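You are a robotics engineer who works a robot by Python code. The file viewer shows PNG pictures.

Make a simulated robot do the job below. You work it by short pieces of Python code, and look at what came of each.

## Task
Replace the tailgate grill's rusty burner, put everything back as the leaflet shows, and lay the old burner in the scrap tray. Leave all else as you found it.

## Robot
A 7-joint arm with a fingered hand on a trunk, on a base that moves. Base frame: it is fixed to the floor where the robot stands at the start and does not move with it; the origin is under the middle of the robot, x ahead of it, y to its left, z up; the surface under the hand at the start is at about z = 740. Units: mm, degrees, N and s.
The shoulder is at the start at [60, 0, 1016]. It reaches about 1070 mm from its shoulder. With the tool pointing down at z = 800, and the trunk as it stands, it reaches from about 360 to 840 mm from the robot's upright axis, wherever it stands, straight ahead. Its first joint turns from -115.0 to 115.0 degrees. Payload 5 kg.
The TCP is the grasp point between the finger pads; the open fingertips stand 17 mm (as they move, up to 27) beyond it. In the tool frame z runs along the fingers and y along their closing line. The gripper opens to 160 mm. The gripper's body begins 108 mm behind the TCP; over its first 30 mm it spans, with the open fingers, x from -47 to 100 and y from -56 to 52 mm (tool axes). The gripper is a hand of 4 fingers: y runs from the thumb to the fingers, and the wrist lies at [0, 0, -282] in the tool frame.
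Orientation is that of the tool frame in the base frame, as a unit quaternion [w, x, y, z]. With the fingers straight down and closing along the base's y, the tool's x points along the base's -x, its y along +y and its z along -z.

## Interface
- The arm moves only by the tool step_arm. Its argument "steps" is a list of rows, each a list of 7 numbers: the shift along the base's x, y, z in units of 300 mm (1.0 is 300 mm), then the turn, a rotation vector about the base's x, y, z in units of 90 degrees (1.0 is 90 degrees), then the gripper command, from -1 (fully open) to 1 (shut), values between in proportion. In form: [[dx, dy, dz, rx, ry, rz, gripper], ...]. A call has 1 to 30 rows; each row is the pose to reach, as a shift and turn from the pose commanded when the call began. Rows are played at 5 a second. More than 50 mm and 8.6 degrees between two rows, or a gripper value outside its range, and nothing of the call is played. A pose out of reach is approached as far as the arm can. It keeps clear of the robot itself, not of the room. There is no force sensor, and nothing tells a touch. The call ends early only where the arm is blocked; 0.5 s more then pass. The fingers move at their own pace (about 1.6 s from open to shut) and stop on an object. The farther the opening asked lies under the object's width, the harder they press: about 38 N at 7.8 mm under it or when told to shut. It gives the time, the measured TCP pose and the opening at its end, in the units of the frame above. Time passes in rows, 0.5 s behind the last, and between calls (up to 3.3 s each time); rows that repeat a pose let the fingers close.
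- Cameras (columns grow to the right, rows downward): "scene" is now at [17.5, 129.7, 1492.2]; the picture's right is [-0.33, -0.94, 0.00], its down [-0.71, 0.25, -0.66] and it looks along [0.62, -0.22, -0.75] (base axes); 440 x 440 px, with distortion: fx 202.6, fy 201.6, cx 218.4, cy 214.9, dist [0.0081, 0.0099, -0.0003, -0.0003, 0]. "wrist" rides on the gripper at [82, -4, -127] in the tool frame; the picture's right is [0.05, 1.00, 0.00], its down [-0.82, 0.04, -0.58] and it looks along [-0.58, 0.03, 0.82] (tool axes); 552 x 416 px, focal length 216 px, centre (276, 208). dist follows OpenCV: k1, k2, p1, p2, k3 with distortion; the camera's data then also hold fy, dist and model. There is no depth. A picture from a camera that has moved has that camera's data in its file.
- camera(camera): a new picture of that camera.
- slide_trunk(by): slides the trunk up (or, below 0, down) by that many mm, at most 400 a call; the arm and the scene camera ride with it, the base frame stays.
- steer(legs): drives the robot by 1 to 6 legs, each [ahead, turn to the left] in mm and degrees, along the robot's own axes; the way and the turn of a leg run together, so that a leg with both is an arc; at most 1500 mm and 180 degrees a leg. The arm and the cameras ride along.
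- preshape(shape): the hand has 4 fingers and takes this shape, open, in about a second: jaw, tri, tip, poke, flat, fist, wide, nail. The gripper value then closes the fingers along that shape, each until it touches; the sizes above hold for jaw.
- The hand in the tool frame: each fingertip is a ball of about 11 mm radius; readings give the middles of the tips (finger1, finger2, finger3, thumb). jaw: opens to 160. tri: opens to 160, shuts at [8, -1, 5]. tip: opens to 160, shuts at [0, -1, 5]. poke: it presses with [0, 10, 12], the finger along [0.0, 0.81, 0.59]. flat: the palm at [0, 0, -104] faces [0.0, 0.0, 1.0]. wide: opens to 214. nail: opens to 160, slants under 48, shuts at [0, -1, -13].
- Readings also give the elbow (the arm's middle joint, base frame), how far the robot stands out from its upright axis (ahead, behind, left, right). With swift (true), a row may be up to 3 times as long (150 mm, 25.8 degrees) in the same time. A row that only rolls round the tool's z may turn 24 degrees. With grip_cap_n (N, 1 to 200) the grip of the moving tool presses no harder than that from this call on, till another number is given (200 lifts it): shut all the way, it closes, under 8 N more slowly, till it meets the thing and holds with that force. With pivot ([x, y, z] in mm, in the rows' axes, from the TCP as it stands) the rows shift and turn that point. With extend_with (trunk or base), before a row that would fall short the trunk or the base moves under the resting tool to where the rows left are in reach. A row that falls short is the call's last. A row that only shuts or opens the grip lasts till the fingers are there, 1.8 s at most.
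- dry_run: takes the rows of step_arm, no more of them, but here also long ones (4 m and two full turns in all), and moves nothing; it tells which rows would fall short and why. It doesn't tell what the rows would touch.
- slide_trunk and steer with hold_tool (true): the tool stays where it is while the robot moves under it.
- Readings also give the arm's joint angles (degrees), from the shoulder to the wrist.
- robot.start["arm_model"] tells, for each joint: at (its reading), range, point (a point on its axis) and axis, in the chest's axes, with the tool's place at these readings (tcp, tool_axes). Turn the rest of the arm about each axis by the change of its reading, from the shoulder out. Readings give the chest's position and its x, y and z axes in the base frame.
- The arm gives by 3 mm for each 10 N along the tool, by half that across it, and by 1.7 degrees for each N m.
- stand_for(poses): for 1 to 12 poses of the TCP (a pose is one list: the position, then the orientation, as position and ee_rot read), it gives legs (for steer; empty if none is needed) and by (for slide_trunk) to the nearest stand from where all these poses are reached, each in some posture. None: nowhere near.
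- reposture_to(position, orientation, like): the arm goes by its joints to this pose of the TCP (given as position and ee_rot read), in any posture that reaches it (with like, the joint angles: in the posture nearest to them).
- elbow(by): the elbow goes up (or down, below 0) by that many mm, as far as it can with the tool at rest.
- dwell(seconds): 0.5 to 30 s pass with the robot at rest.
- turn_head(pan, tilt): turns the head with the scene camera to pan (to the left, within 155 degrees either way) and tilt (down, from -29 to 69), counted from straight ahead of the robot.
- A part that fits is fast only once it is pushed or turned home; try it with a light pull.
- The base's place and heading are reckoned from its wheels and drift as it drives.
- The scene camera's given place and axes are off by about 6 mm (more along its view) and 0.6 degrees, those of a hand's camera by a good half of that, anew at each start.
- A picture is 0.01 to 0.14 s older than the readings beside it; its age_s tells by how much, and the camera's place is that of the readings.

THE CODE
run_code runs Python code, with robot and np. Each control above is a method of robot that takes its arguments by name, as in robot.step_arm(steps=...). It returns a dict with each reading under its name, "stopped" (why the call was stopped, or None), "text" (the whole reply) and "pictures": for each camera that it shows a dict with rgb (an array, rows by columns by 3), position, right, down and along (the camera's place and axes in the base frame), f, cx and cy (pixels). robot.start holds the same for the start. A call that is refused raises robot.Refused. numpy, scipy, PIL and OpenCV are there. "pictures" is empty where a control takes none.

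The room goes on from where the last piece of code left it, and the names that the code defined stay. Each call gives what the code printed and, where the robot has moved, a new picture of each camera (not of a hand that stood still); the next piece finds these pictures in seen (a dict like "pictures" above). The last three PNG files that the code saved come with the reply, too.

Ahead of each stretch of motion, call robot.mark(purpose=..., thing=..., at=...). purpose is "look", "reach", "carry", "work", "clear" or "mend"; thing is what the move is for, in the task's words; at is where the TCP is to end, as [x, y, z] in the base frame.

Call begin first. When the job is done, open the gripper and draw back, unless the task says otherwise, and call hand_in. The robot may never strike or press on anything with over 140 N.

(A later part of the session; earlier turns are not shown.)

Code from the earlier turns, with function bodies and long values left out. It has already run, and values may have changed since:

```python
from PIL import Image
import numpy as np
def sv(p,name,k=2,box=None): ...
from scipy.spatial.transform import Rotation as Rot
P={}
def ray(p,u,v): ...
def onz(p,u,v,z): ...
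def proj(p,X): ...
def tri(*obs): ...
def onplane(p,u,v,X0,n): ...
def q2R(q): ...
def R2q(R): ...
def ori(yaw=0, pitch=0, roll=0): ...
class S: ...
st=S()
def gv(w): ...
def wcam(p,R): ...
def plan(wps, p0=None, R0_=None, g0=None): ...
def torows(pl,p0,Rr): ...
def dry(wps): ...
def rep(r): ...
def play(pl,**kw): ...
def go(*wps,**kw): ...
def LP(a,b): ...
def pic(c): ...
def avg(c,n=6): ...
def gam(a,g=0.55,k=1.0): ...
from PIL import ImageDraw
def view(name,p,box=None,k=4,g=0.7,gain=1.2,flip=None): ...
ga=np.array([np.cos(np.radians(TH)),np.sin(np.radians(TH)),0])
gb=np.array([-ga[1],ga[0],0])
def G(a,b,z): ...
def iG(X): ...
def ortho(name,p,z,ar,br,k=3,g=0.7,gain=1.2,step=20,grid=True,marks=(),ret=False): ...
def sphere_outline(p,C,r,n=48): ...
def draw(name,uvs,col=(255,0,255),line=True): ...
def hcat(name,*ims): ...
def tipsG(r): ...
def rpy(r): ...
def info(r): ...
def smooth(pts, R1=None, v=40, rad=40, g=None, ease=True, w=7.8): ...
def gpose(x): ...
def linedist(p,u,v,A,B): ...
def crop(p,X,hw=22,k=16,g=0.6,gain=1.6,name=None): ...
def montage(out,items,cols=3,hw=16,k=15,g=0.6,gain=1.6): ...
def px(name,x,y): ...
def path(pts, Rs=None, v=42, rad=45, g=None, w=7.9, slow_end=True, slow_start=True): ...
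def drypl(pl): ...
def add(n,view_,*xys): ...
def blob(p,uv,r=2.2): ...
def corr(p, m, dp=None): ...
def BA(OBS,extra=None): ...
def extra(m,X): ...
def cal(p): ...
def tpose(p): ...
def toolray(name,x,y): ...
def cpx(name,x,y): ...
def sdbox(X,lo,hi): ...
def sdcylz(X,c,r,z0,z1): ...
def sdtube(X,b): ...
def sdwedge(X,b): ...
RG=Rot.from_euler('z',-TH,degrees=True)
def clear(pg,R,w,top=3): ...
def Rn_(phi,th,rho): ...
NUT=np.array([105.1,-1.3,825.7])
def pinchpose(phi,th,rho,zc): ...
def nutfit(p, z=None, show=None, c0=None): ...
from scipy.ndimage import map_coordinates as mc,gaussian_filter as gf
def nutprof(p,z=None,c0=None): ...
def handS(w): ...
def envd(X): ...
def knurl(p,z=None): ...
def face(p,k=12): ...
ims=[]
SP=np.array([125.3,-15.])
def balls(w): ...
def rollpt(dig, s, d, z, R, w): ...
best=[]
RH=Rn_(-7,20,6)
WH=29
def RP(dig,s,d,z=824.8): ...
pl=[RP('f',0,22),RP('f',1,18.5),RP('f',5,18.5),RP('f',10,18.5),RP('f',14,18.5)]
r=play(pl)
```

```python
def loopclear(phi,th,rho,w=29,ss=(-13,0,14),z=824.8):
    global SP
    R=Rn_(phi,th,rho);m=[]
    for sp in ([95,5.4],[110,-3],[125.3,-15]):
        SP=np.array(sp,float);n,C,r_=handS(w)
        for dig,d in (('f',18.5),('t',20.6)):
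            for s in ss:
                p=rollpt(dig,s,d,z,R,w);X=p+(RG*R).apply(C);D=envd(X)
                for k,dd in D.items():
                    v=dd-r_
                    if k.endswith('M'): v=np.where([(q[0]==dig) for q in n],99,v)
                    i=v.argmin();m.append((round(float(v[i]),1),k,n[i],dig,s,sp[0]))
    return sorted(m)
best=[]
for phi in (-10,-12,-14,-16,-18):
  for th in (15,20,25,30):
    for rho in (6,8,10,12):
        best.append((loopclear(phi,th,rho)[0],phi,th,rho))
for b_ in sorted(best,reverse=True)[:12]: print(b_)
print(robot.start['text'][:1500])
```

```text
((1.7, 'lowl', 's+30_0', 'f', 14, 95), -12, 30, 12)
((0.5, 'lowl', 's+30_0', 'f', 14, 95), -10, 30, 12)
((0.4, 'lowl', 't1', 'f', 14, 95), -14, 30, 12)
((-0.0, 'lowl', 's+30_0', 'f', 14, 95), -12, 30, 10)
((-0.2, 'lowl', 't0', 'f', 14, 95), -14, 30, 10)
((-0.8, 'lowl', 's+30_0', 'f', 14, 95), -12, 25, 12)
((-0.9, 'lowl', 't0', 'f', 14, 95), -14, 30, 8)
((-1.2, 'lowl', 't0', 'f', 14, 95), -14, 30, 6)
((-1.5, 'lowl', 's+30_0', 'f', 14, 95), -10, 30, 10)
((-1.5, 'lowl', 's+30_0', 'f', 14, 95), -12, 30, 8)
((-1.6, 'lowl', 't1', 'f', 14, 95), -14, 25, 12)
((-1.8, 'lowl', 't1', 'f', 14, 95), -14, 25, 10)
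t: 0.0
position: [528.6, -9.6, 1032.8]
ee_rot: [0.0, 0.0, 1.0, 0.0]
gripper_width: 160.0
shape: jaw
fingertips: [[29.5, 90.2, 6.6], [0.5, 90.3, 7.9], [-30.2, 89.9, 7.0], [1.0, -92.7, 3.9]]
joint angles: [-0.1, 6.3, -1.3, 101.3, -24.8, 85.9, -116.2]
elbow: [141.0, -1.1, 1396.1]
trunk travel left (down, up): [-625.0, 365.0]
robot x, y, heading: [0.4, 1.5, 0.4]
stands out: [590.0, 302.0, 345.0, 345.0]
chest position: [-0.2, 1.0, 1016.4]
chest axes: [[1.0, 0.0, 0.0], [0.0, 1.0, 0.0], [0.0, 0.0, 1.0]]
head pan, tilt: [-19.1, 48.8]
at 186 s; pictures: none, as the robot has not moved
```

```python
RH=Rn_(-13,26,9);WH=29
def RP(dig,s,d,z=824.8): return (G(*rollpt(dig,s,d,z,RH,WH)),RH,gv(WH))
def plclear(pl,w,sps=([95,5.4],[125.3,-15]),skipM=True):
    global SP
    m=[]
    for sp in sps:
        SP=np.array(sp,float);n,C,r_=handS(w)
        for j,(p,R,g) in enumerate(pl):
            X=iG3(p)+(RG*R).apply(C)
            for k,dd in envd(X).items():
                v=dd-r_;i=v.argmin();m.append((round(float(v[i]),1),k,n[i],j,sp[0]))
    seen_=set();out=[]
    for x in sorted(m):
        if (x[1],x[2][0]) not in seen_: seen_.add((x[1],x[2][0]));out.append(x)
    return out[:7]
def iG3(p): d=np.array(p)-G(0,0,0);return np.array([d@ga,d@gb,d[2]])
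TP=[('t',14,23),('t',9,20.6),('t',2,20.6),('t',-5,20.6),('t',-12,21.5)]
FP=[('f',-12,21),('f',-7,18.5),('f',-1,18.5),('f',5,18.5),('f',9,20.5)]
def cyc(z=824.8): return [RP(*x,z) for x in TP+FP]
pl=cyc();print(plclear(pl,WH));print([iG3(p[0]).round(1).tolist() for p in pl]);print(iG3(st.p), np.degrees((RH*st.R.inv()).magnitude()));print(drypl(pl))
```

```text
[(0.1, 'plateM', 't0', 1, 95), (0.5, 'plateM', 'f0', 6, 95), (0.9, 'wedgeM', 't0', 4, 95), (1.5, 'postM', 't0', 1, 95), (2.2, 'postM', 'f0', 6, 95), (2.3, 'wedgeM', 'f0', 5, 95), (2.9, 'lowl', 's+30_0', 9, 95)]
[[111.4, -3.8, 832.7], [106.4, -6.2, 832.7], [99.4, -6.2, 832.7], [92.4, -6.2, 832.7], [85.4, -5.3, 832.7], [96.2, 2.5, 826.1], [101.2, 5.0, 826.1], [107.2, 5.0, 826.1], [113.2, 5.0, 826.1], [117.2, 3.0, 826.1]]
[120.1   5.  827.7] 8.458856114410615
every row is in reach
at 186 s; pictures: scene, wrist
```

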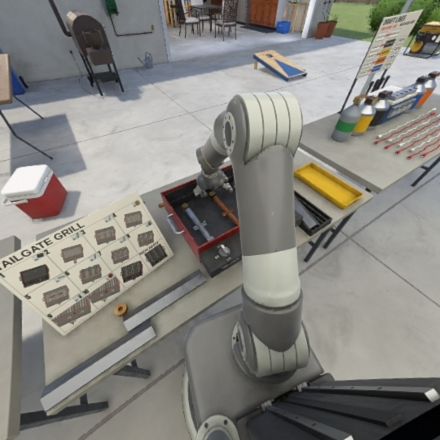

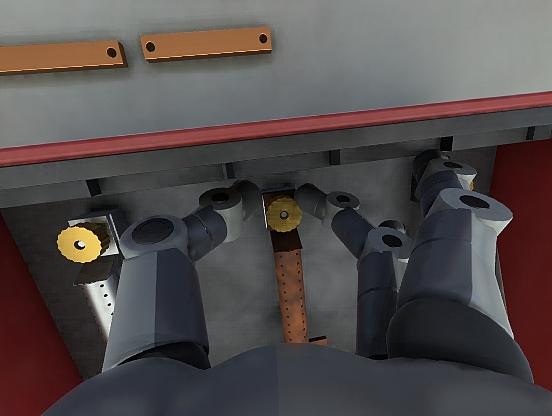

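```python
pl=cyc()
mid=((st.p+pl[0][0])/2,Rot.from_rotvec((RH*st.R.inv()).as_rotvec()*0.55)*st.R,gv(WH))
r=play([mid]+pl[:5]);info(r);print(r['fingertips'])
P['w63']=avg('wrist',6);print(knurl(P['w63']))
r=play(pl[5:]);info(r);print(r['fingertips'])
P['w64']=avg('wrist',6);print(knurl(P['w64']))
view('v1',P['w63'],box=(176,130,376,290),k=5,g=0.6,gain=1.3)
view('v2',P['w64'],box=(176,130,376,290),k=5,g=0.6,gain=1.3)
```

```text
t 188.1 pos [668.4 -83.9 832.6] err [ 1.2  1.9 -0.1] rot err [ 0.1 -0.   0.3] w 26.1 stopped None q [4.5, 24.6, -1.3, 114.1, -21.8, 17.3, 92.7]
tcp [ 87.   -3.8 832.6] rot [-36.6  17.  164.8] w 26.1 tips [[94.2, -100.9, 856.6], [85.0, -24.9, 830.5], [41.4, -92.7, 829.2], [93.4, 20.5, 824.7]]
[[29.5, 95.8, 4.0], [0.1, 20.5, 6.0], [-30.5, 95.1, 5.4], [-0.9, -26.0, 4.0]]
centre 105.04 -0.76 r 13.16 amp 0.19 phase 4.0
t 189.9 pos [696.5 -70.6 827.5] err [ 0.4 -0.4  1.4] rot err [0.2 0.1 0.2] w 25.7 stopped None q [1.7, 28.1, -2.4, 109.1, -22.0, 19.4, 93.8]
tcp [117.5   2.4 827.5] rot [-36.4  16.9 164.8] w 25.7 tips [[124.5, -94.7, 851.4], [115.5, -18.7, 825.4], [71.6, -86.4, 824.1], [124.0, 23.7, 821.6]]
[[29.5, 95.8, 4.0], [0.1, 20.5, 6.0], [-30.5, 95.1, 5.4], [0.4, -22.8, 2.9]]
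centre 104.61 -1.33 r 13.18 amp 0.13 phase 9.6
at 190 s; pictures: scene, wrist, v1.png, v2.png
```

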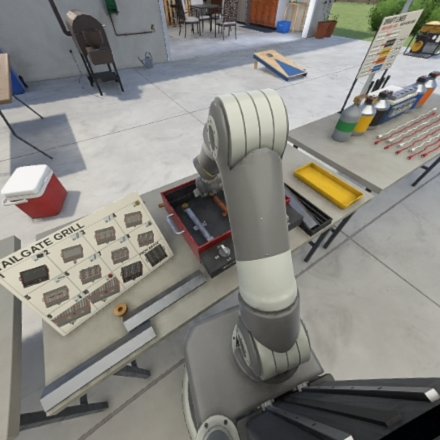

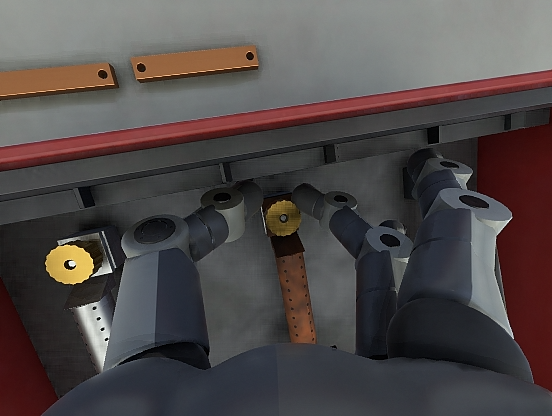

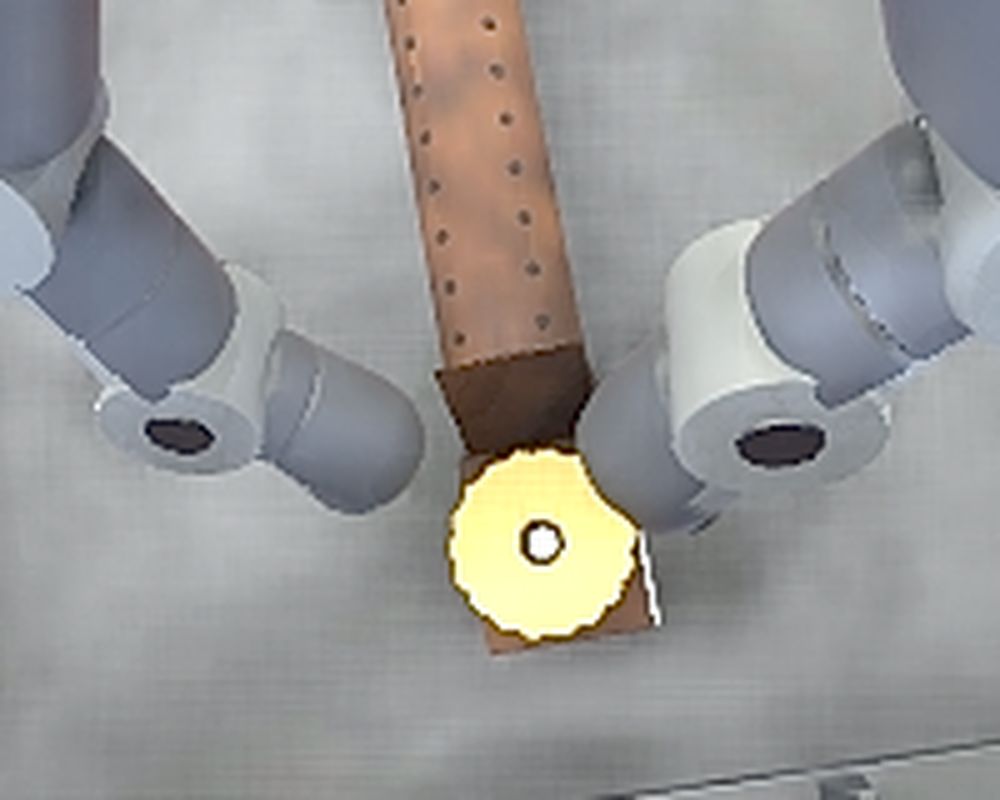

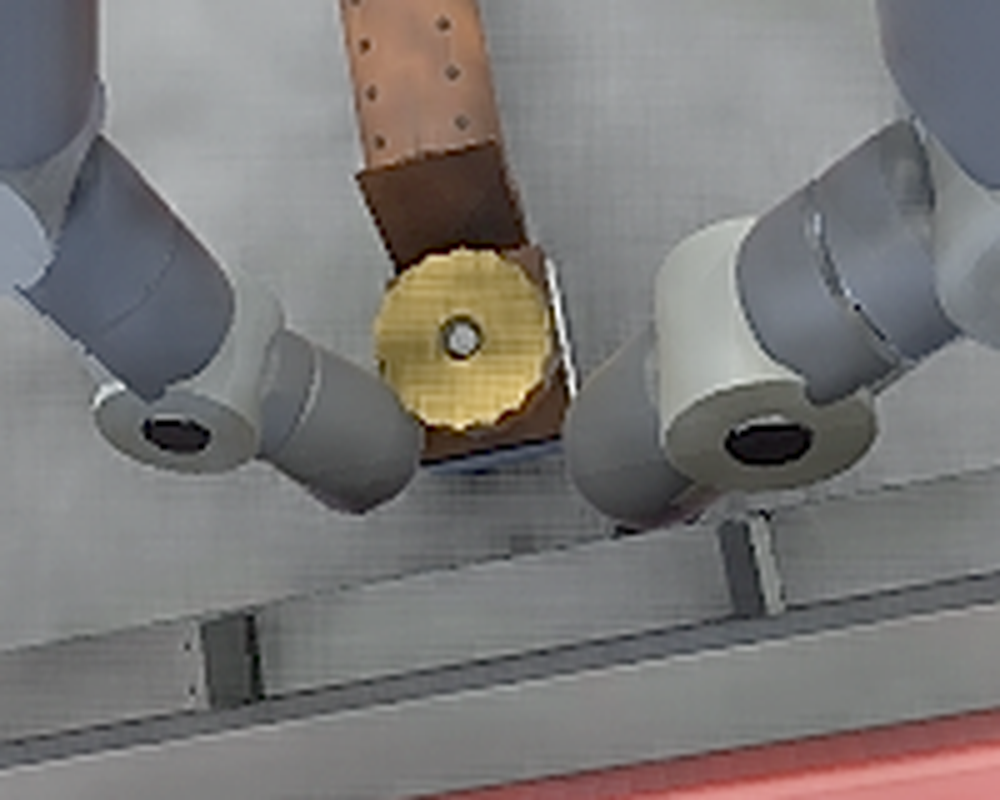

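```python
def edge_a(p,z,a0,b0,hb=7,ha=4,sign=1,ch=0):
    k=10;o=ortho(None,cal(p),z,(a0-ha,a0+ha),(b0-hb,b0+hb),k=k,g=1,gain=1,ret=True).astype(float)
    pr=gf(o[...,ch].mean(1),1.5);gr=np.gradient(pr)*sign;i=gr[5:-5].argmax()+5;w=np.clip(gr[i-8:i+9]-gr[i]*.5,0,None) if 8<=i<len(gr)-9 else None
    ii=i if w is None else (np.arange(i-8,i+9)*w).sum()/w.sum()
    return a0+ha-(ii+.5)/k
def nutrise(n):
    p=P[n];res,ang,c=nutprof(p);cam=iG3(cal(p)['position'])
    e=edge_a(p,831,79,c[1],sign=1)
    return n,cam.round(0).tolist(),'nut a %.2f r %.2f wedge %.2f diff %.2f slope %.2f'%(c[0],c[2],e,c[0]-e,(c[0]-cam[0])/(cam[2]-825.7))
for n in ['w56','w57','w58','w59','w60','w61','w62','w63','w64']: print(*nutrise(n))
hcat('o1',*[ortho(None,cal(P[n]),825.7,(70,135),(-22,22),k=9,g=0.6,gain=1.2,step=10,grid=False) for n in ['w61','w62','w64']])
```

```text
w56 [134.0, 3.0, 1098.0] nut a 105.58 r 13.20 wedge 79.06 diff 26.52 slope -0.10
w57 [146.0, -1.0, 1004.0] nut a 104.74 r 13.10 wedge 78.47 diff 26.27 slope -0.23
w58 [146.0, -2.0, 975.0] nut a 106.08 r 13.15 wedge 79.56 diff 26.52 slope -0.27
w59 [146.0, -3.0, 974.0] nut a 105.74 r 13.11 wedge 79.25 diff 26.50 slope -0.27
w60 [141.0, 13.0, 974.0] nut a 103.87 r 12.99 wedge 77.70 diff 26.17 slope -0.25
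w61 [142.0, 11.0, 975.0] nut a 105.05 r 13.14 wedge 78.57 diff 26.48 slope -0.24
w62 [155.0, 18.0, 975.0] nut a 104.87 r 13.09 wedge 78.54 diff 26.34 slope -0.34
w63 [114.0, 20.0, 980.0] nut a 105.04 r 13.16 wedge 78.31 diff 26.73 slope -0.06
w64 [144.0, 25.0, 976.0] nut a 104.61 r 13.18 wedge 78.19 diff 26.42 slope -0.26
at 190 s; pictures: o1.png
```

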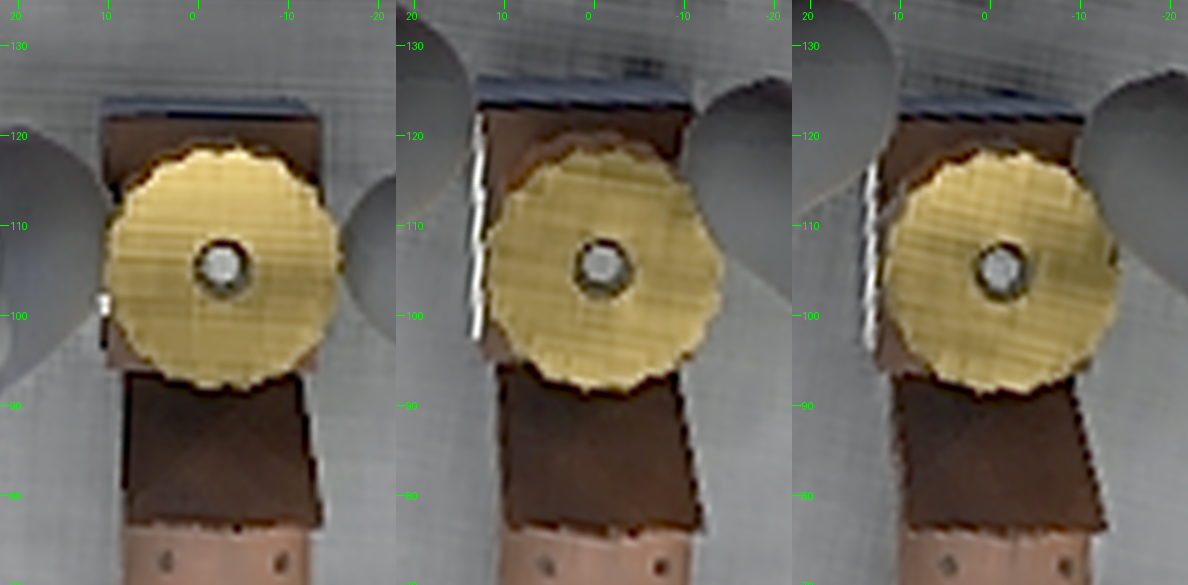

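```python
WH=36
def RQ(dig,s,dl,z=824.8):
    Rr=(23.5 if dig=='f' else 25.6);return RP(dig,s,np.sqrt(Rr**2-s*s)-dl,z)
TP=[('t',14.5,-1),('t',11,7),('t',4,8),('t',-3,8),('t',-10,7),('t',-13.5,-1)]
FP=[('f',-12.5,-1),('f',-9.5,5.5),('f',-3,6),('f',3,6),('f',7.5,5.5),('f',9.5,-1)]
def cyc(z=824.8): return [RQ(*x,z) for x in TP+FP]
print([c for c in plclear(cyc(),WH) if not c[1].endswith('M')])
r=play([RQ('t',14.5,-4),RQ('t',14.5,-1),RQ('t',11,7),RQ('t',7,8)]);info(r);print(r['fingertips'])
P['w65']=avg('wrist',6);print(knurl(P['w65']))
r=play([RQ('t',5,8)]);info(r);print(r['fingertips'])
P['w66']=avg('wrist',6);print(knurl(P['w66']))
r=play([RQ('t',2,8)]);info(r);print(r['fingertips'])
P['w67']=avg('wrist',6);print(knurl(P['w67']))
montage('m1',[(n,G(*NUT)) for n in ['w65','w66','w67']],cols=3,hw=50,k=4,g=0.6,gain=1.3)
```

```text
[(1.5, 'lowl', 's+30_0', 11, 95)]
t 191.2 pos [690.7 -88.2 834.5] err [3.8 1.3 1.3] rot err [ 0.2 -0.3  0. ] w 37.2 stopped None q [5.2, 26.7, -0.8, 110.1, -20.9, 19.3, 90.7]
tcp [107.6 -13.3 834.5] rot [-36.8  17.  164.4] w 37.2 tips [[102.4, -132.4, 877.7], [103.9, -41.6, 833.3], [50.1, -123.0, 848.7], [116.8, 18.4, 825.3]]
[[30.4, 122.5, -12.6], [0.0, 27.9, 6.2], [-30.0, 120.6, -10.0], [-0.2, -33.9, 4.5]]
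centre 104.60 -1.53 r 13.16 amp 0.15 phase 11.6
t 191.9 pos [689.5 -84.7 833.7] err [4.7 4.8 0.5] rot err [ 0.2 -0.3  0. ] w 36.7 stopped None q [4.9, 26.5, -0.9, 110.5, -20.8, 19.0, 91.0]
tcp [107.3  -9.6 833.7] rot [-36.8  17.  164.4] w 36.7 tips [[102.2, -128.1, 877.3], [103.6, -37.9, 832.5], [50.5, -117.4, 848.3], [115.9, 21.4, 823.7]]
[[30.7, 121.9, -13.1], [0.0, 27.9, 6.2], [-29.4, 118.7, -10.5], [-1.0, -33.3, 5.1]]
centre 103.91 -2.33 r 13.14 amp 0.17 phase 18.2
t 192.6 pos [683.8 -84.8 833.3] err [2.  5.  0.1] rot err [ 0.3 -0.1  0.3] w 36.6 stopped None q [4.9, 26.1, -0.9, 111.2, -20.7, 18.7, 91.0]
tcp [101.8  -8.3 833.3] rot [-36.7  16.8 164.7] w 36.6 tips [[97.2, -126.9, 876.8], [98.1, -36.6, 832.0], [45.5, -116.4, 847.8], [110.2, 22.8, 823.3]]
[[30.7, 121.9, -13.1], [0.0, 27.9, 6.2], [-29.4, 118.7, -10.5], [-1.0, -33.3, 5.1]]
centre 105.12 -1.84 r 13.13 amp 0.16 phase 13.2
at 193 s; pictures: scene, wrist, m1.png
```

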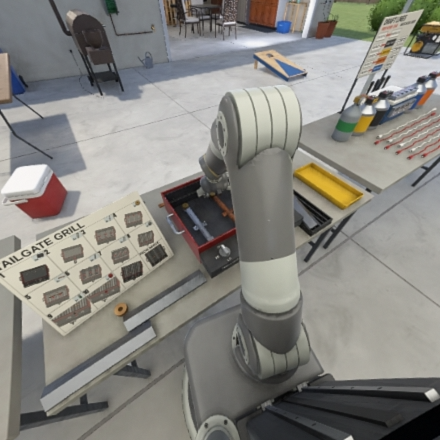

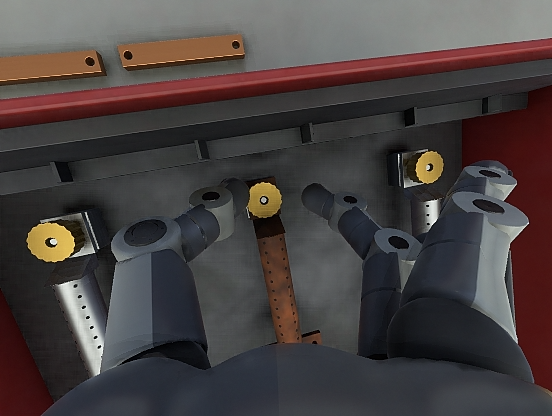

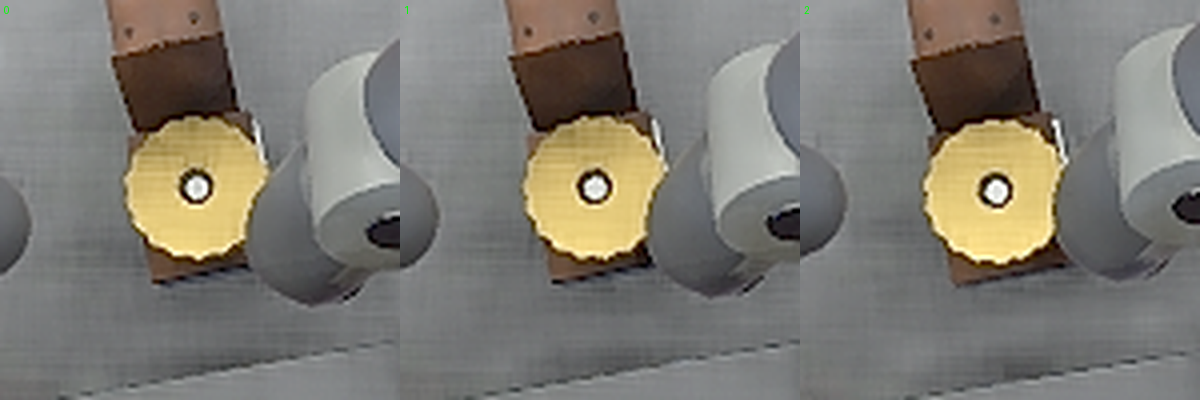

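```python
TP=[('t',14.5,-1),('t',10,4.5),('t',1,4.5),('t',-8,4.5),('t',-13.5,0)]
FP=[('f',-12.5,-1),('f',-8,5),('f',-1,5),('f',6,5),('f',10,0)]
pl=[RQ('t',-3,5.5)]+cyc()[3:]+cyc()+cyc()
r=play(pl);info(r);print(r['fingertips'])
P['w68']=avg('wrist',8);print(knurl(P['w68']));print(*nutrise('w68'))
hcat('o1',*[ortho(None,cal(P[n]),825.7,(70,135),(-22,22),k=9,g=0.6,gain=1.2,step=10,grid=False) for n in ['w64','w68']])
```

```text
t 198.7 pos [696.  -68.  823.9] err [-1.2 -0.8 -1.7] rot err [0.1 0.1 0.2] w 35.3 stopped None q [0.8, 28.2, -3.1, 109.2, -21.6, 19.2, 93.9]
tcp [117.6   5.1 823.9] rot [-36.4  17.1 164.7] w 35.3 tips [[113.2, -113.4, 867.7], [113.3, -24.5, 823.3], [58.9, -106.4, 841.5], [125.8, 32.5, 816.0]]
[[30.7, 121.9, -13.1], [-0.2, 29.4, 5.7], [-30.0, 123.0, -12.8], [0.3, -29.4, 3.9]]
centre 105.01 -1.71 r 13.20 amp 0.14 phase 11.7
w68 [146.0, 28.0, 974.0] nut a 105.01 r 13.20 wedge 78.59 diff 26.42 slope -0.27
at 199 s; pictures: scene, wrist, o1.png
```

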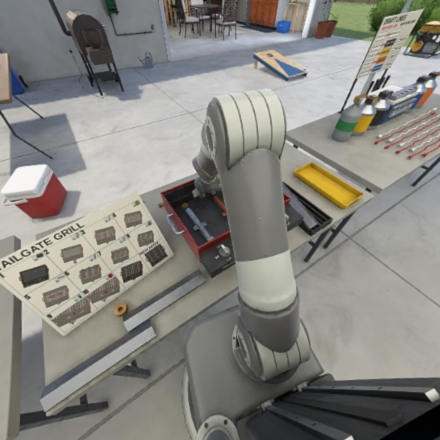

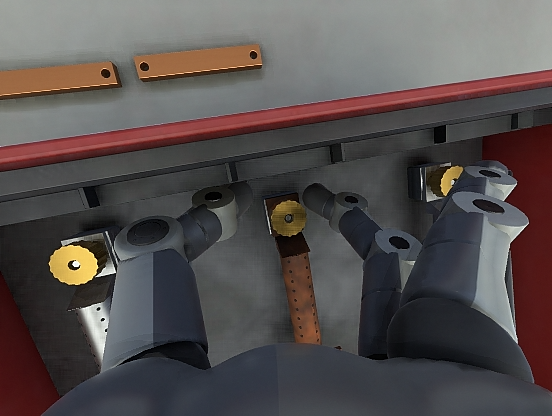

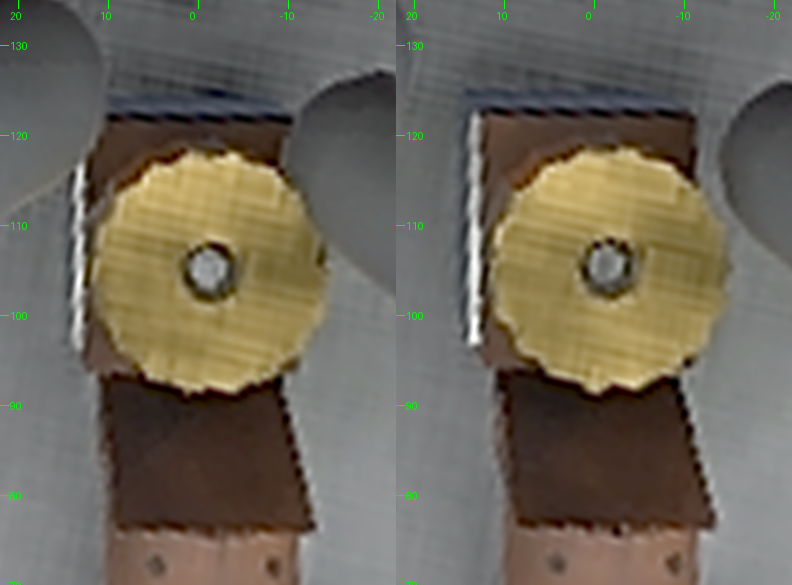

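```python
p0,Rp=pinchpose(-14,22,6,822.5)
r=play([(G(*(p0+[3,2,0])),Rot.from_rotvec((Rp*st.R.inv()).as_rotvec()*.6)*st.R,gv(36)),(G(*p0),Rp,gv(36))])
r=go(dict(g=1,gnow=True,n=1),grip_cap_n=18);info(r);print(r['fingertips'])
P['w69']=avg('wrist',6);print(knurl(P['w69']));print(*nutrise('w69'))
r=play([(G(*(p0+[0,0,z])),Rp,1) for z in (2,4,5)]);info(r);print(r['fingertips'])
P['w70']=avg('wrist',6);print(knurl(P['w70']));print(*nutrise('w70'))
view('v1',P['w69'],box=(176,130,376,290),k=5,g=0.6,gain=1.3)
view('v2',P['w70'],box=(176,130,376,290),k=5,g=0.6,gain=1.3)
```

```text
t 199.5 pos [683.3 -76.6 827.3] err [-0.2  1.   0.1] rot err [-0.1 -0.2  0.2] w 35.3 stopped None q [7.2, 27.9, 2.1, 107.6, -18.7, 26.0, 87.1]
t 201.0 pos [683.7 -76.7 826. ] err [ 0.2  0.9 -1.2] rot err [ 0.  -0.2  0.3] w 20.8 stopped None q [7.2, 28.0, 2.3, 107.5, -18.6, 26.0, 87.0]
tcp [103.6  -0.4 826. ] rot [-31.1  12.4 164.4] w 20.8 tips [[106.5, -106.7, 847.0], [101.2, -19.1, 822.7], [50.9, -98.4, 826.7], [110.6, 20.6, 820.0]]
[[29.8, 104.2, 1.1], [0.0, 18.3, 5.6], [-29.9, 107.1, -0.8], [0.3, -22.6, 4.1]]
centre 104.89 -1.84 r 13.20 amp 0.14 phase 9.4
w69 [140.0, 12.0, 974.0] nut a 104.89 r 13.20 wedge 78.57 diff 26.31 slope -0.24
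t 201.7 pos [684.6 -76.4 827.3] err [ 1.1  1.2 -4.9] rot err [0.  0.2 0.2] w 20.5 stopped None q [7.4, 27.9, 2.4, 107.3, -18.6, 26.6, 86.5]
tcp [104.5  -0.3 827.3] rot [-30.6  12.4 164.3] w 20.5 tips [[108.7, -104.8, 846.3], [102.6, -19.9, 823.2], [52.2, -97.7, 826.8], [111.9, 22.2, 821.5]]
[[30.0, 101.9, 2.9], [0.3, 18.9, 6.7], [-30.0, 106.4, 0.5], [0.4, -24.1, 3.7]]
centre 104.97 -0.91 r 13.27 amp 0.14 phase 9.6
w70 [141.0, 12.0, 976.0] nut a 104.97 r 13.27 wedge 78.54 diff 26.42 slope -0.24
at 202 s; pictures: scene, wrist, v1.png, v2.png
```

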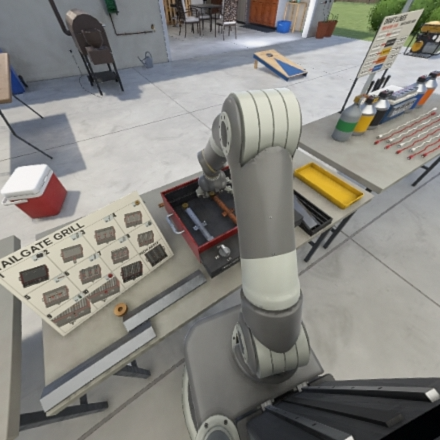

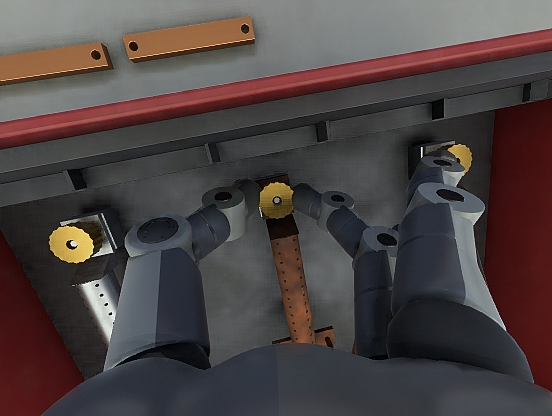

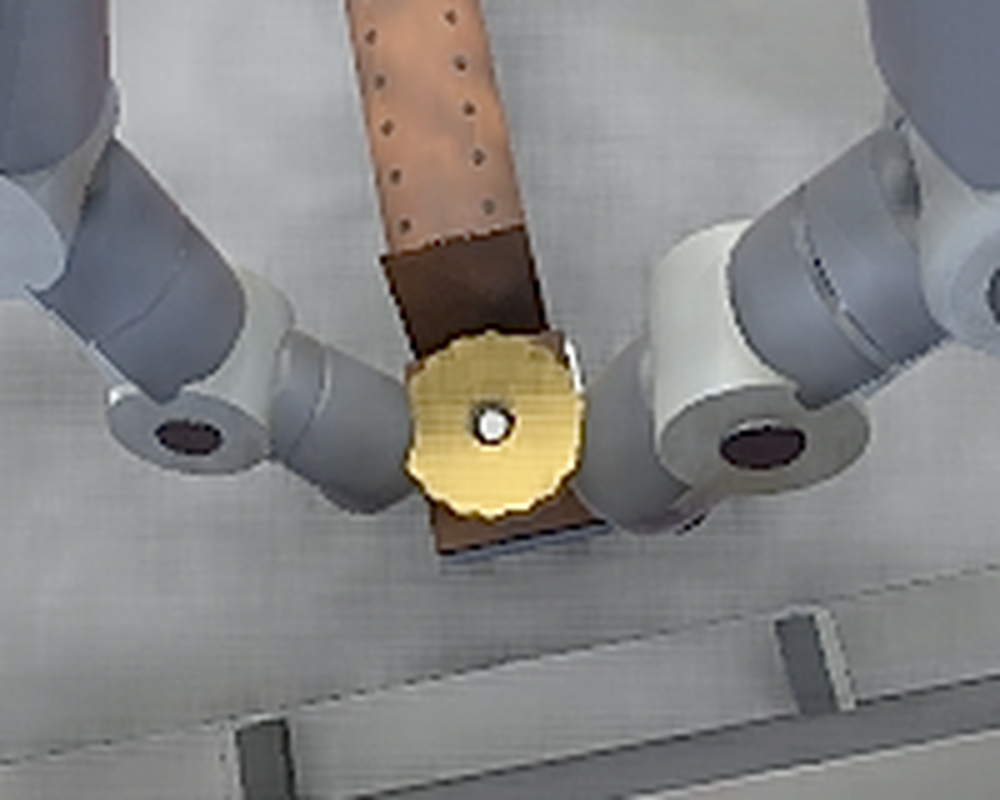

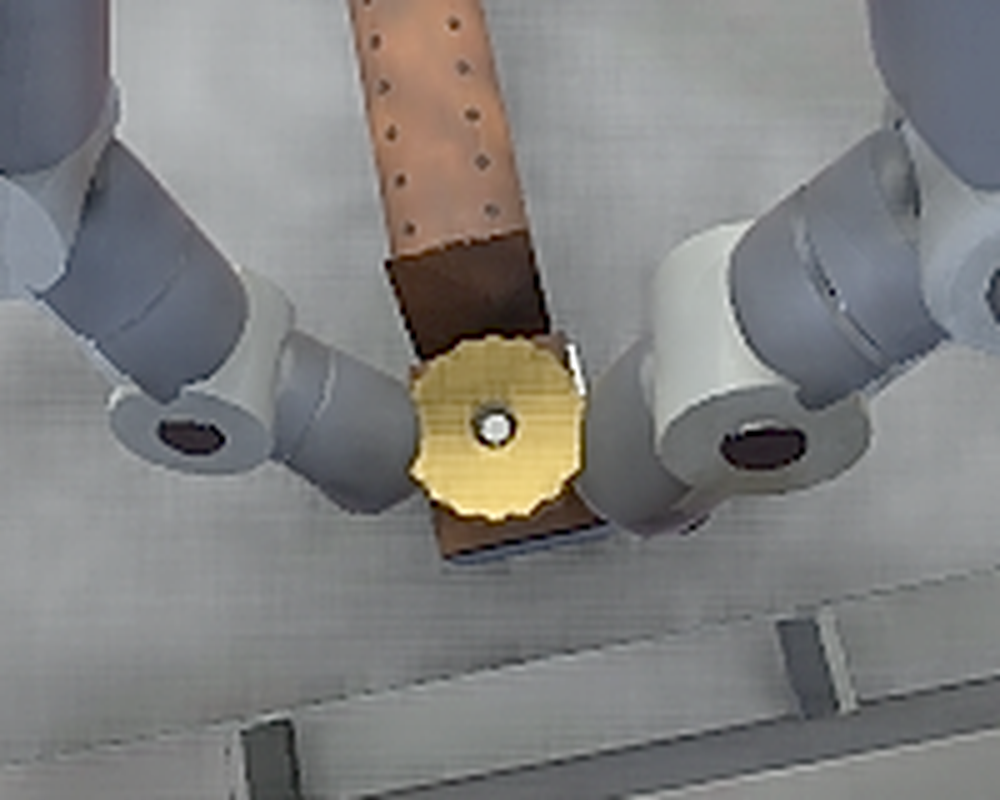

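```python
def ribs(n,k=11):
    p=P[n];res,ang,c=nutprof(p)
    im=ortho(None,cal(p),NUT[2],(c[0]-17,c[0]+17),(c[1]-17,c[1]+17),k=k,g=0.7,gain=1.0,grid=False,step=1000);d=ImageDraw.Draw(im);m=17*k
    for j in range(18):
        t=np.radians(9.5+20*j);d.line([(m-np.sin(t)*14.3*k,m-np.cos(t)*14.3*k),(m-np.sin(t)*16*k,m-np.cos(t)*16*k)],fill=(0,255,255))
    d.text((4,4),n+' '+knurl(p)[-10:],fill=(0,255,0));return im
def grid_(name,ims,cols):
    w,h=ims[0].size;o=Image.new('RGB',(w*cols,h*((len(ims)+cols-1)//cols)))
    for i,im in enumerate(ims): o.paste(im,((i%cols)*w,(i//cols)*h))
    o.save(name+'.png')
grid_('o1',[ribs(n) for n in ['w58','w59','w60','w61','w62','w63']],3)
grid_('o2',[ribs(n) for n in ['w64','w65','w66','w67','w68','w69']],3)
```

```text
at 202 s; pictures: o1.png, o2.png
```

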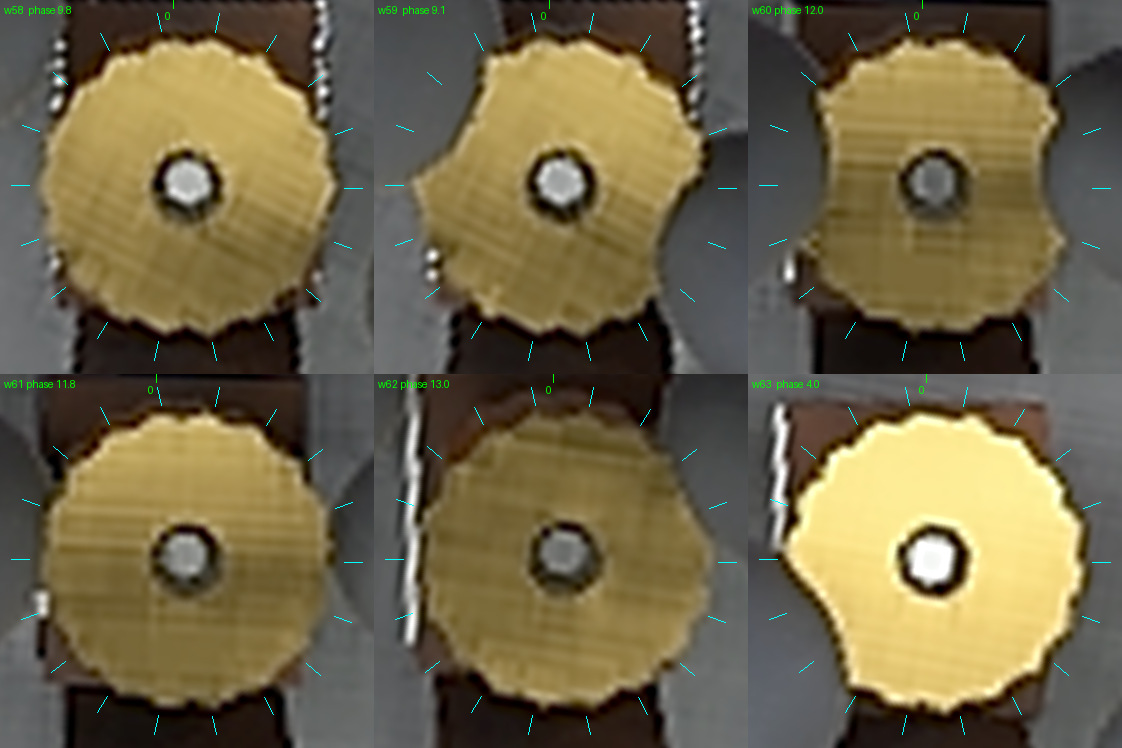

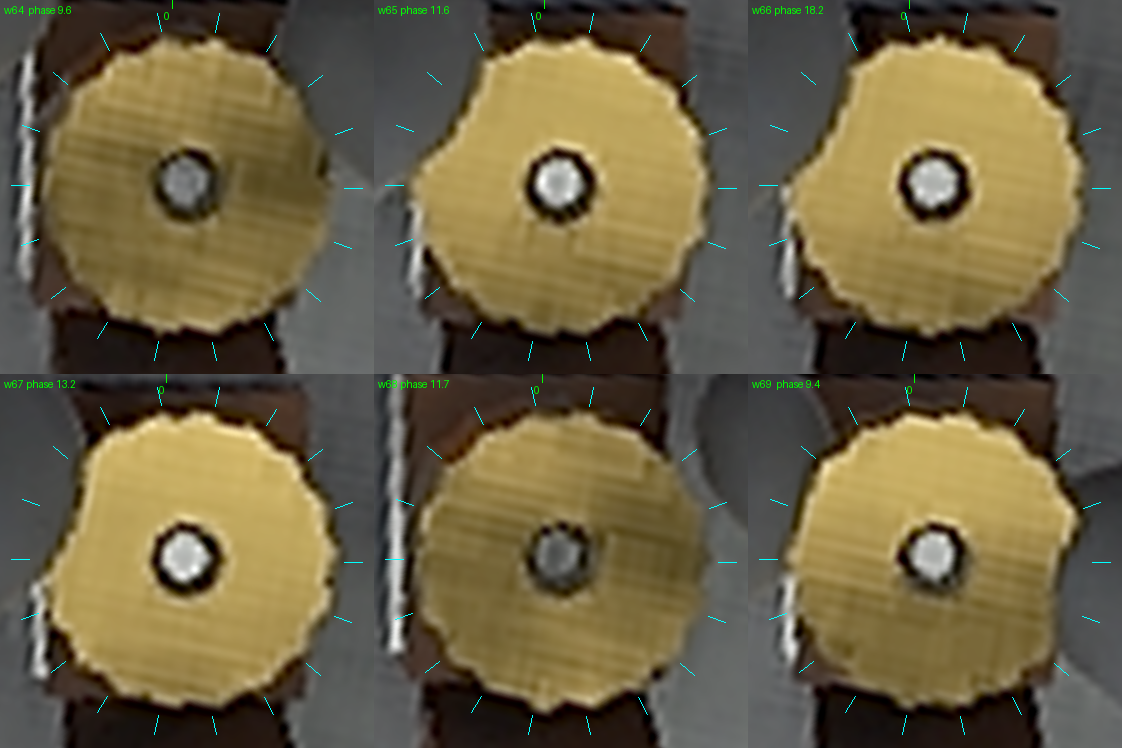

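```python
def studoff(n):
    p=P[n];res,ang,c=nutprof(p);k=20;cam=iG3(cal(p)['position'])
    o=ortho(None,cal(p),NUT[2],(c[0]-6,c[0]+6),(c[1]-6,c[1]+6),k=k,g=1,gain=1,ret=True).astype(float)
    yy,xx=np.mgrid[:240,:240];A=6-(yy+.5)/k;B=6-(xx+.5)/k;rr=np.hypot(A,B)
    bl=o[...,2];m=rr<3.0;th=(bl[m].max()+np.percentile(bl[(rr>2.3)&(rr<3)],30))/2;w=np.clip(bl-th,0,None)*m;w=np.minimum(w,w.max()*.4)
    s=np.array([(w*A).sum(),(w*B).sum()])/w.sum()
    sl=(cam[:2]-np.array(c[:2]))/(cam[2]-NUT[2])
    return n,'stud off',s.round(2),'slope',sl.round(2),'depth %.1f'%(s@sl/(sl@sl)),'r %.2f'%c[2],'camz %.1f'%cam[2]
for n in ['w51','w53']+['w%d'%i for i in range(57,71)]: print(*studoff(n))
```

```text
w51 stud off [-1.6  0.2] slope [-1.1  0.1] depth 1.6 r 13.06 camz 960.1
w53 stud off [-1.5  0.1] slope [-0.9  0.1] depth 1.7 r 13.05 camz 988.7
w57 stud off [-0.2  0. ] slope [0.2 0. ] depth -0.8 r 13.10 camz 1003.9
w58 stud off [ 0.4 -0.1] slope [ 0.3 -0. ] depth 1.5 r 13.15 camz 975.0
w59 stud off [0.5 0.1] slope [ 0.3 -0. ] depth 1.8 r 13.11 camz 974.5
w60 stud off [0.5 0.2] slope [0.2 0.1] depth 2.1 r 12.99 camz 973.7
w61 stud off [0.6 0. ] slope [0.2 0.1] depth 2.1 r 13.14 camz 975.2
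w62 stud off [ 0.8 -0.2] slope [0.3 0.1] depth 1.8 r 13.09 camz 974.7
w63 stud off [0.1 0.3] slope [0.1 0.1] depth 2.1 r 13.16 camz 980.4
w64 stud off [0.4 0.2] slope [0.3 0.2] depth 1.3 r 13.18 camz 975.5
w65 stud off [0.4 0.2] slope [0.2 0.1] depth 2.5 r 13.16 camz 983.4
w66 stud off [0.4 0.1] slope [0.2 0.1] depth 1.9 r 13.14 camz 982.9
w67 stud off [0.3 0.2] slope [0.2 0.1] depth 2.1 r 13.13 camz 982.1
w68 stud off [0.7 0.2] slope [0.3 0.2] depth 1.9 r 13.20 camz 973.8
w69 stud off [0.6 0.1] slope [0.2 0.1] depth 2.2 r 13.20 camz 974.2
w70 stud off [0.5 0.1] slope [0.2 0.1] depth 1.9 r 13.27 camz 975.6
at 202 s; pictures: none, as the robot has not moved
```

```python
pl=[(G(*pinchpose(f,22,6,823)[0]),Rn_(f,22,6),1) for f in (-12,-8,-6)]
r=play(pl);info(r);print(r['fingertips'])
P['w71']=avg('wrist',6);print(knurl(P['w71']));print(*studoff('w71'))
r=go(dict(g=gv(36),gnow=True,n=1));info(r);print(r['fingertips'])
P['w72']=avg('wrist',6);print(knurl(P['w72']));print(*studoff('w72'))
grid_('o1',[ribs(n) for n in ['w70','w71','w72']],3)
```

```text
t 202.6 pos [684.1 -77.2 826.4] err [ 0.5  0.7 -1.3] rot err [-0.1  0.2 -0.1] w 20.5 stopped None q [15.5, 28.2, 10.3, 107.6, -19.1, 25.9, 77.9]
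tcp [103.9  -1.  826.4] rot [-32.6  10.8 171.8] w 20.5 tips [[121.7, -103.1, 845.0], [103.9, -20.6, 823.1], [64.6, -105.8, 827.2], [107.8, 20.8, 820.5]]
[[29.5, 101.0, 3.2], [0.0, 19.0, 5.7], [-29.9, 107.8, -0.5], [0.2, -22.6, 3.9]]
centre 104.92 -0.48 r 13.09 amp 0.13 phase 14.5
w71 stud off [0.4 0.4] slope [0.2 0.1] depth 2.2 r 13.09 camz 974.4
t 204.1 pos [683.8 -78.8 827.8] err [ 0.2 -0.9  0.1] rot err [-0.2  0.  -0.2] w 37.2 stopped None q [15.4, 28.2, 10.2, 107.5, -19.2, 25.9, 77.9]
tcp [103.2  -2.5 827.8] rot [-32.8  11.  171.6] w 37.2 tips [[113.2, -125.0, 865.0], [102.2, -31.5, 826.1], [57.8, -120.0, 840.7], [108.0, 27.5, 821.4]]
[[30.5, 124.0, -13.6], [0.2, 28.6, 5.2], [-30.1, 122.4, -11.9], [0.3, -30.8, 3.5]]
centre 104.82 -1.82 r 13.07 amp 0.16 phase 14.4
w72 stud off [0.5 0.2] slope [0.2 0.1] depth 2.3 r 13.07 camz 974.3
at 204 s; pictures: scene, wrist, o1.png
```

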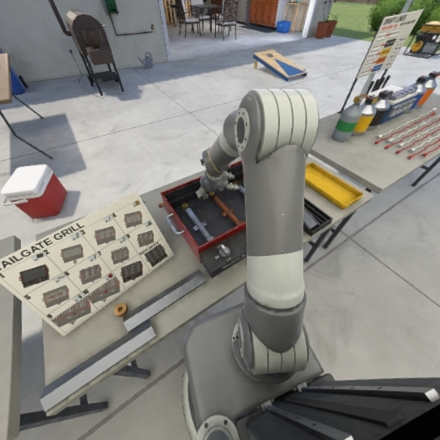

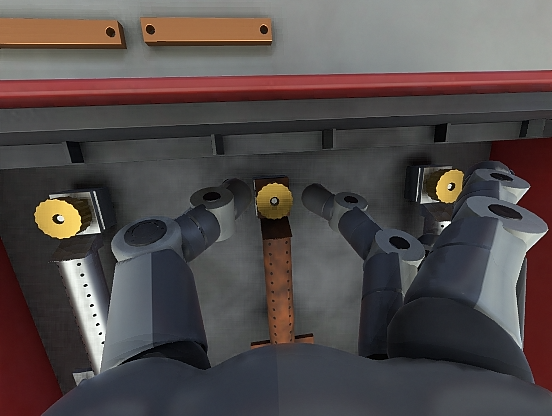

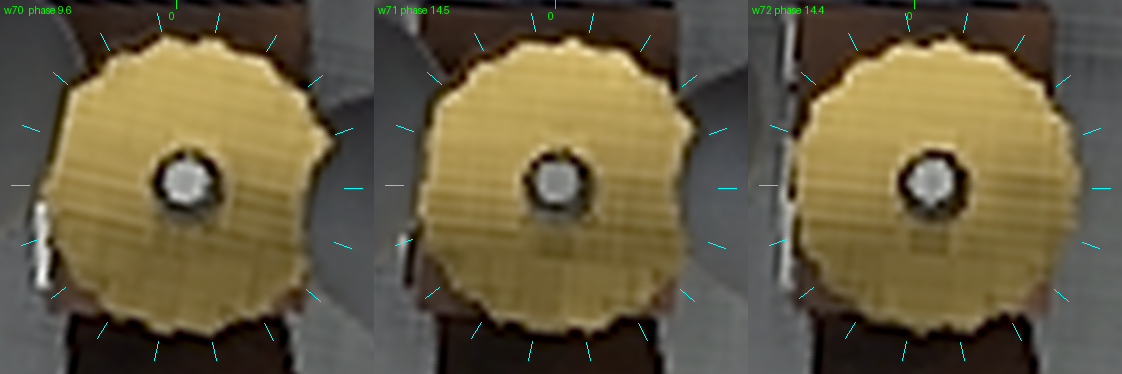

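```python
RH=Rn_(-8,24,7);WH=36;ZU=0.
def RA(dig,al,dl):
    Rr=(23.5 if dig=='f' else 25.6)-dl;a=np.radians(al);return RP(dig,Rr*np.sin(a),Rr*np.cos(a),(825.3 if dig=='f' else 826.3)+ZU)
FP=[('f',-33,-1.5),('f',-31,7.5),('f',-10,7.5),('f',15,7.5),('f',39,7.5),('f',35,-1.5)]
TP=[('t',35,-1.5),('t',33,7.5),('t',12,7.5),('t',-12,7.5),('t',-35,7.5),('t',-31,-1.5)]
print([c for c in plclear([RA(*x) for x in FP+TP],WH,sps=([123,-13],)) if not c[1].endswith('M')])
def look(n): P[n]=avg('wrist',6);print(n,knurl(P[n]),studoff(n)[5])
r=play([RA('f',-20,-6),RA('f',-33,-1.5),RA('f',-31,7.5)]);info(r);look('w73')
r=play([RA('f',-22,7.5)]);info(r);look('w74')
r=play([RA('f',-15,7.5)]);info(r);look('w75')
r=play([RA('f',-8,7.5)]);info(r);look('w76')
grid_('o1',[ribs(n) for n in ['w73','w74','w75','w76']],4)
```

```text
[(2.2, 'lowl', 't0', 5, 123)]
t 205.2 pos [675.  -64.3 828. ] err [-0.4  0.3  0.8] rot err [-0.2  0.2 -0.3] w 39.7 stopped None q [9.7, 26.1, 5.7, 111.4, -20.1, 21.3, 85.3]
tcp [ 98.1  13.7 828. ] rot [-34.8  13.1 169.4] w 39.7 tips [[101.7, -108.3, 869.4], [95.9, -19.5, 825.3], [47.4, -103.2, 844.5], [104.1, 43.3, 821.1]]
w73 centre 104.65 0.23 r 13.13 amp 0.18 phase 0.0 depth 1.9
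t 205.9 pos [677.  -66.1 828.6] err [-0.9 -0.9  1.4] rot err [-0.3  0.2 -0.4] w 37.2 stopped None q [9.8, 26.5, 5.6, 110.7, -20.1, 21.6, 85.2]
tcp [ 99.6  11.5 828.6] rot [-34.8  13.3 169.2] w 37.2 tips [[102.9, -110.4, 870.2], [98.4, -19.4, 826.9], [48.7, -105.3, 845.3], [105.7, 41.1, 821.7]]
w74 centre 105.29 -1.71 r 13.12 amp 0.18 phase 14.2 depth 1.8
t 206.6 pos [679.5 -67.7 828.1] err [-0.3 -2.4  0.9] rot err [-0.3  0.2 -0.4] w 37.2 stopped None q [10.0, 26.7, 5.7, 110.4, -20.1, 21.7, 84.9]
tcp [101.7   9.3 828.1] rot [-34.8  13.3 169.2] w 37.2 tips [[105.0, -112.6, 869.7], [99.6, -20.1, 826.3], [50.7, -107.5, 844.8], [107.7, 38.9, 821.2]]
w75 centre 104.77 -1.29 r 13.16 amp 0.16 phase 17.9 depth 2.0
t 207.2 pos [680.7 -67.6 826.9] err [-1.1 -2.3 -0.3] rot err [-0.3  0.1 -0.4] w 37.4 stopped None q [9.9, 26.9, 5.7, 110.1, -20.1, 21.7, 84.9]
tcp [102.8   9.1 826.9] rot [-34.9  13.3 169.2] w 37.4 tips [[106.1, -112.8, 868.5], [100.8, -20.2, 825.1], [51.9, -107.7, 843.5], [108.9, 38.7, 820.0]]
w76 centre 104.98 -2.20 r 13.20 amp 0.14 phase 5.2 depth 1.9
at 207 s; pictures: scene, wrist, o1.png
```

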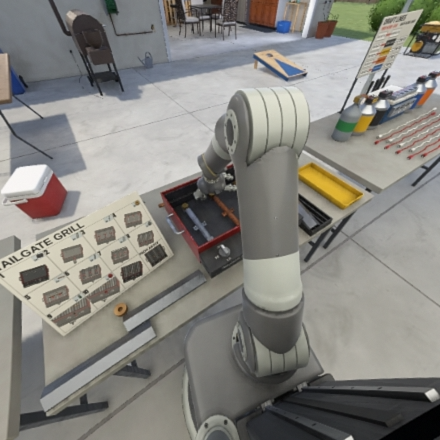

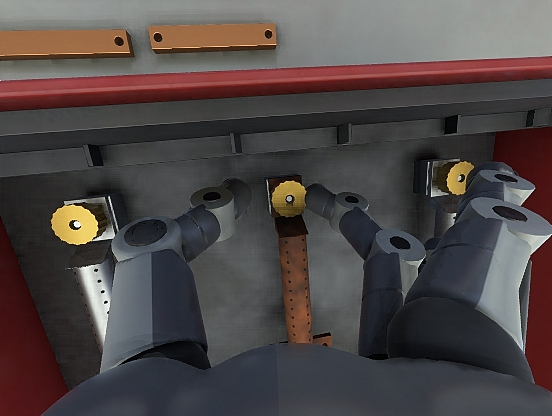

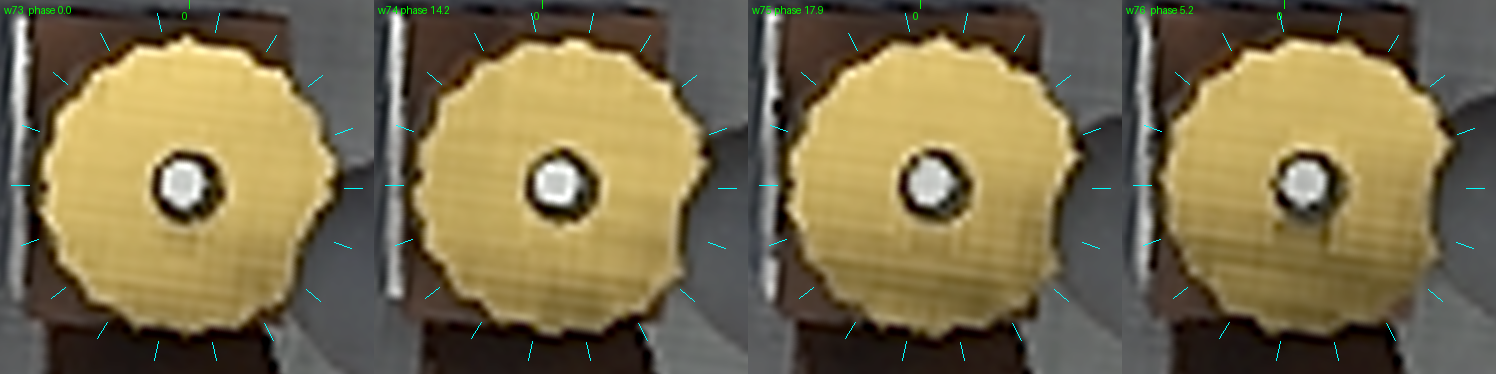

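```python
FP=[('f',-35,-1),('f',-33,8),('f',-10,8),('f',15,8),('f',40,8),('f',34,-1)]
TP=[('t',35,-1),('t',33,7.5),('t',12,7.5),('t',-12,7.5),('t',-36,7.5),('t',-31,-1)]
CY=lambda:[RA(*x) for x in TP+FP]
r=play([RA(*x) for x in FP[3:]]+CY()+CY());info(r);print(r['fingertips']);look('w77');print(*nutrise('w77'))
hcat('o1',*[ortho(None,cal(P[n]),825.7,(70,135),(-22,22),k=9,g=0.6,gain=1.2,step=10,grid=False) for n in ['w62','w68','w77']])
```

```text
t 213.1 pos [697.7 -65.3 825.3] err [-0.6  0.5 -1.9] rot err [ 0.   0.3 -0. ] w 35.3 stopped None q [10.1, 28.9, 6.3, 107.0, -20.5, 23.2, 84.3]
tcp [119.9   7.3 825.3] rot [-34.9  12.8 169.6] w 35.3 tips [[124.1, -114.8, 866.3], [117.7, -20.9, 823.3], [70.4, -109.7, 841.6], [125.8, 37.0, 818.5]]
[[29.8, 124.4, -15.4], [-0.6, 27.8, 5.6], [-29.5, 123.8, -14.4], [0.3, -30.8, 3.5]]
w77 centre 103.37 -1.94 r 13.34 amp 0.18 phase 19.2 depth 2.9
w77 [150.0, 26.0, 975.0] nut a 103.37 r 13.34 wedge 77.03 diff 26.34 slope -0.31
at 213 s; pictures: scene, wrist, o1.png
```

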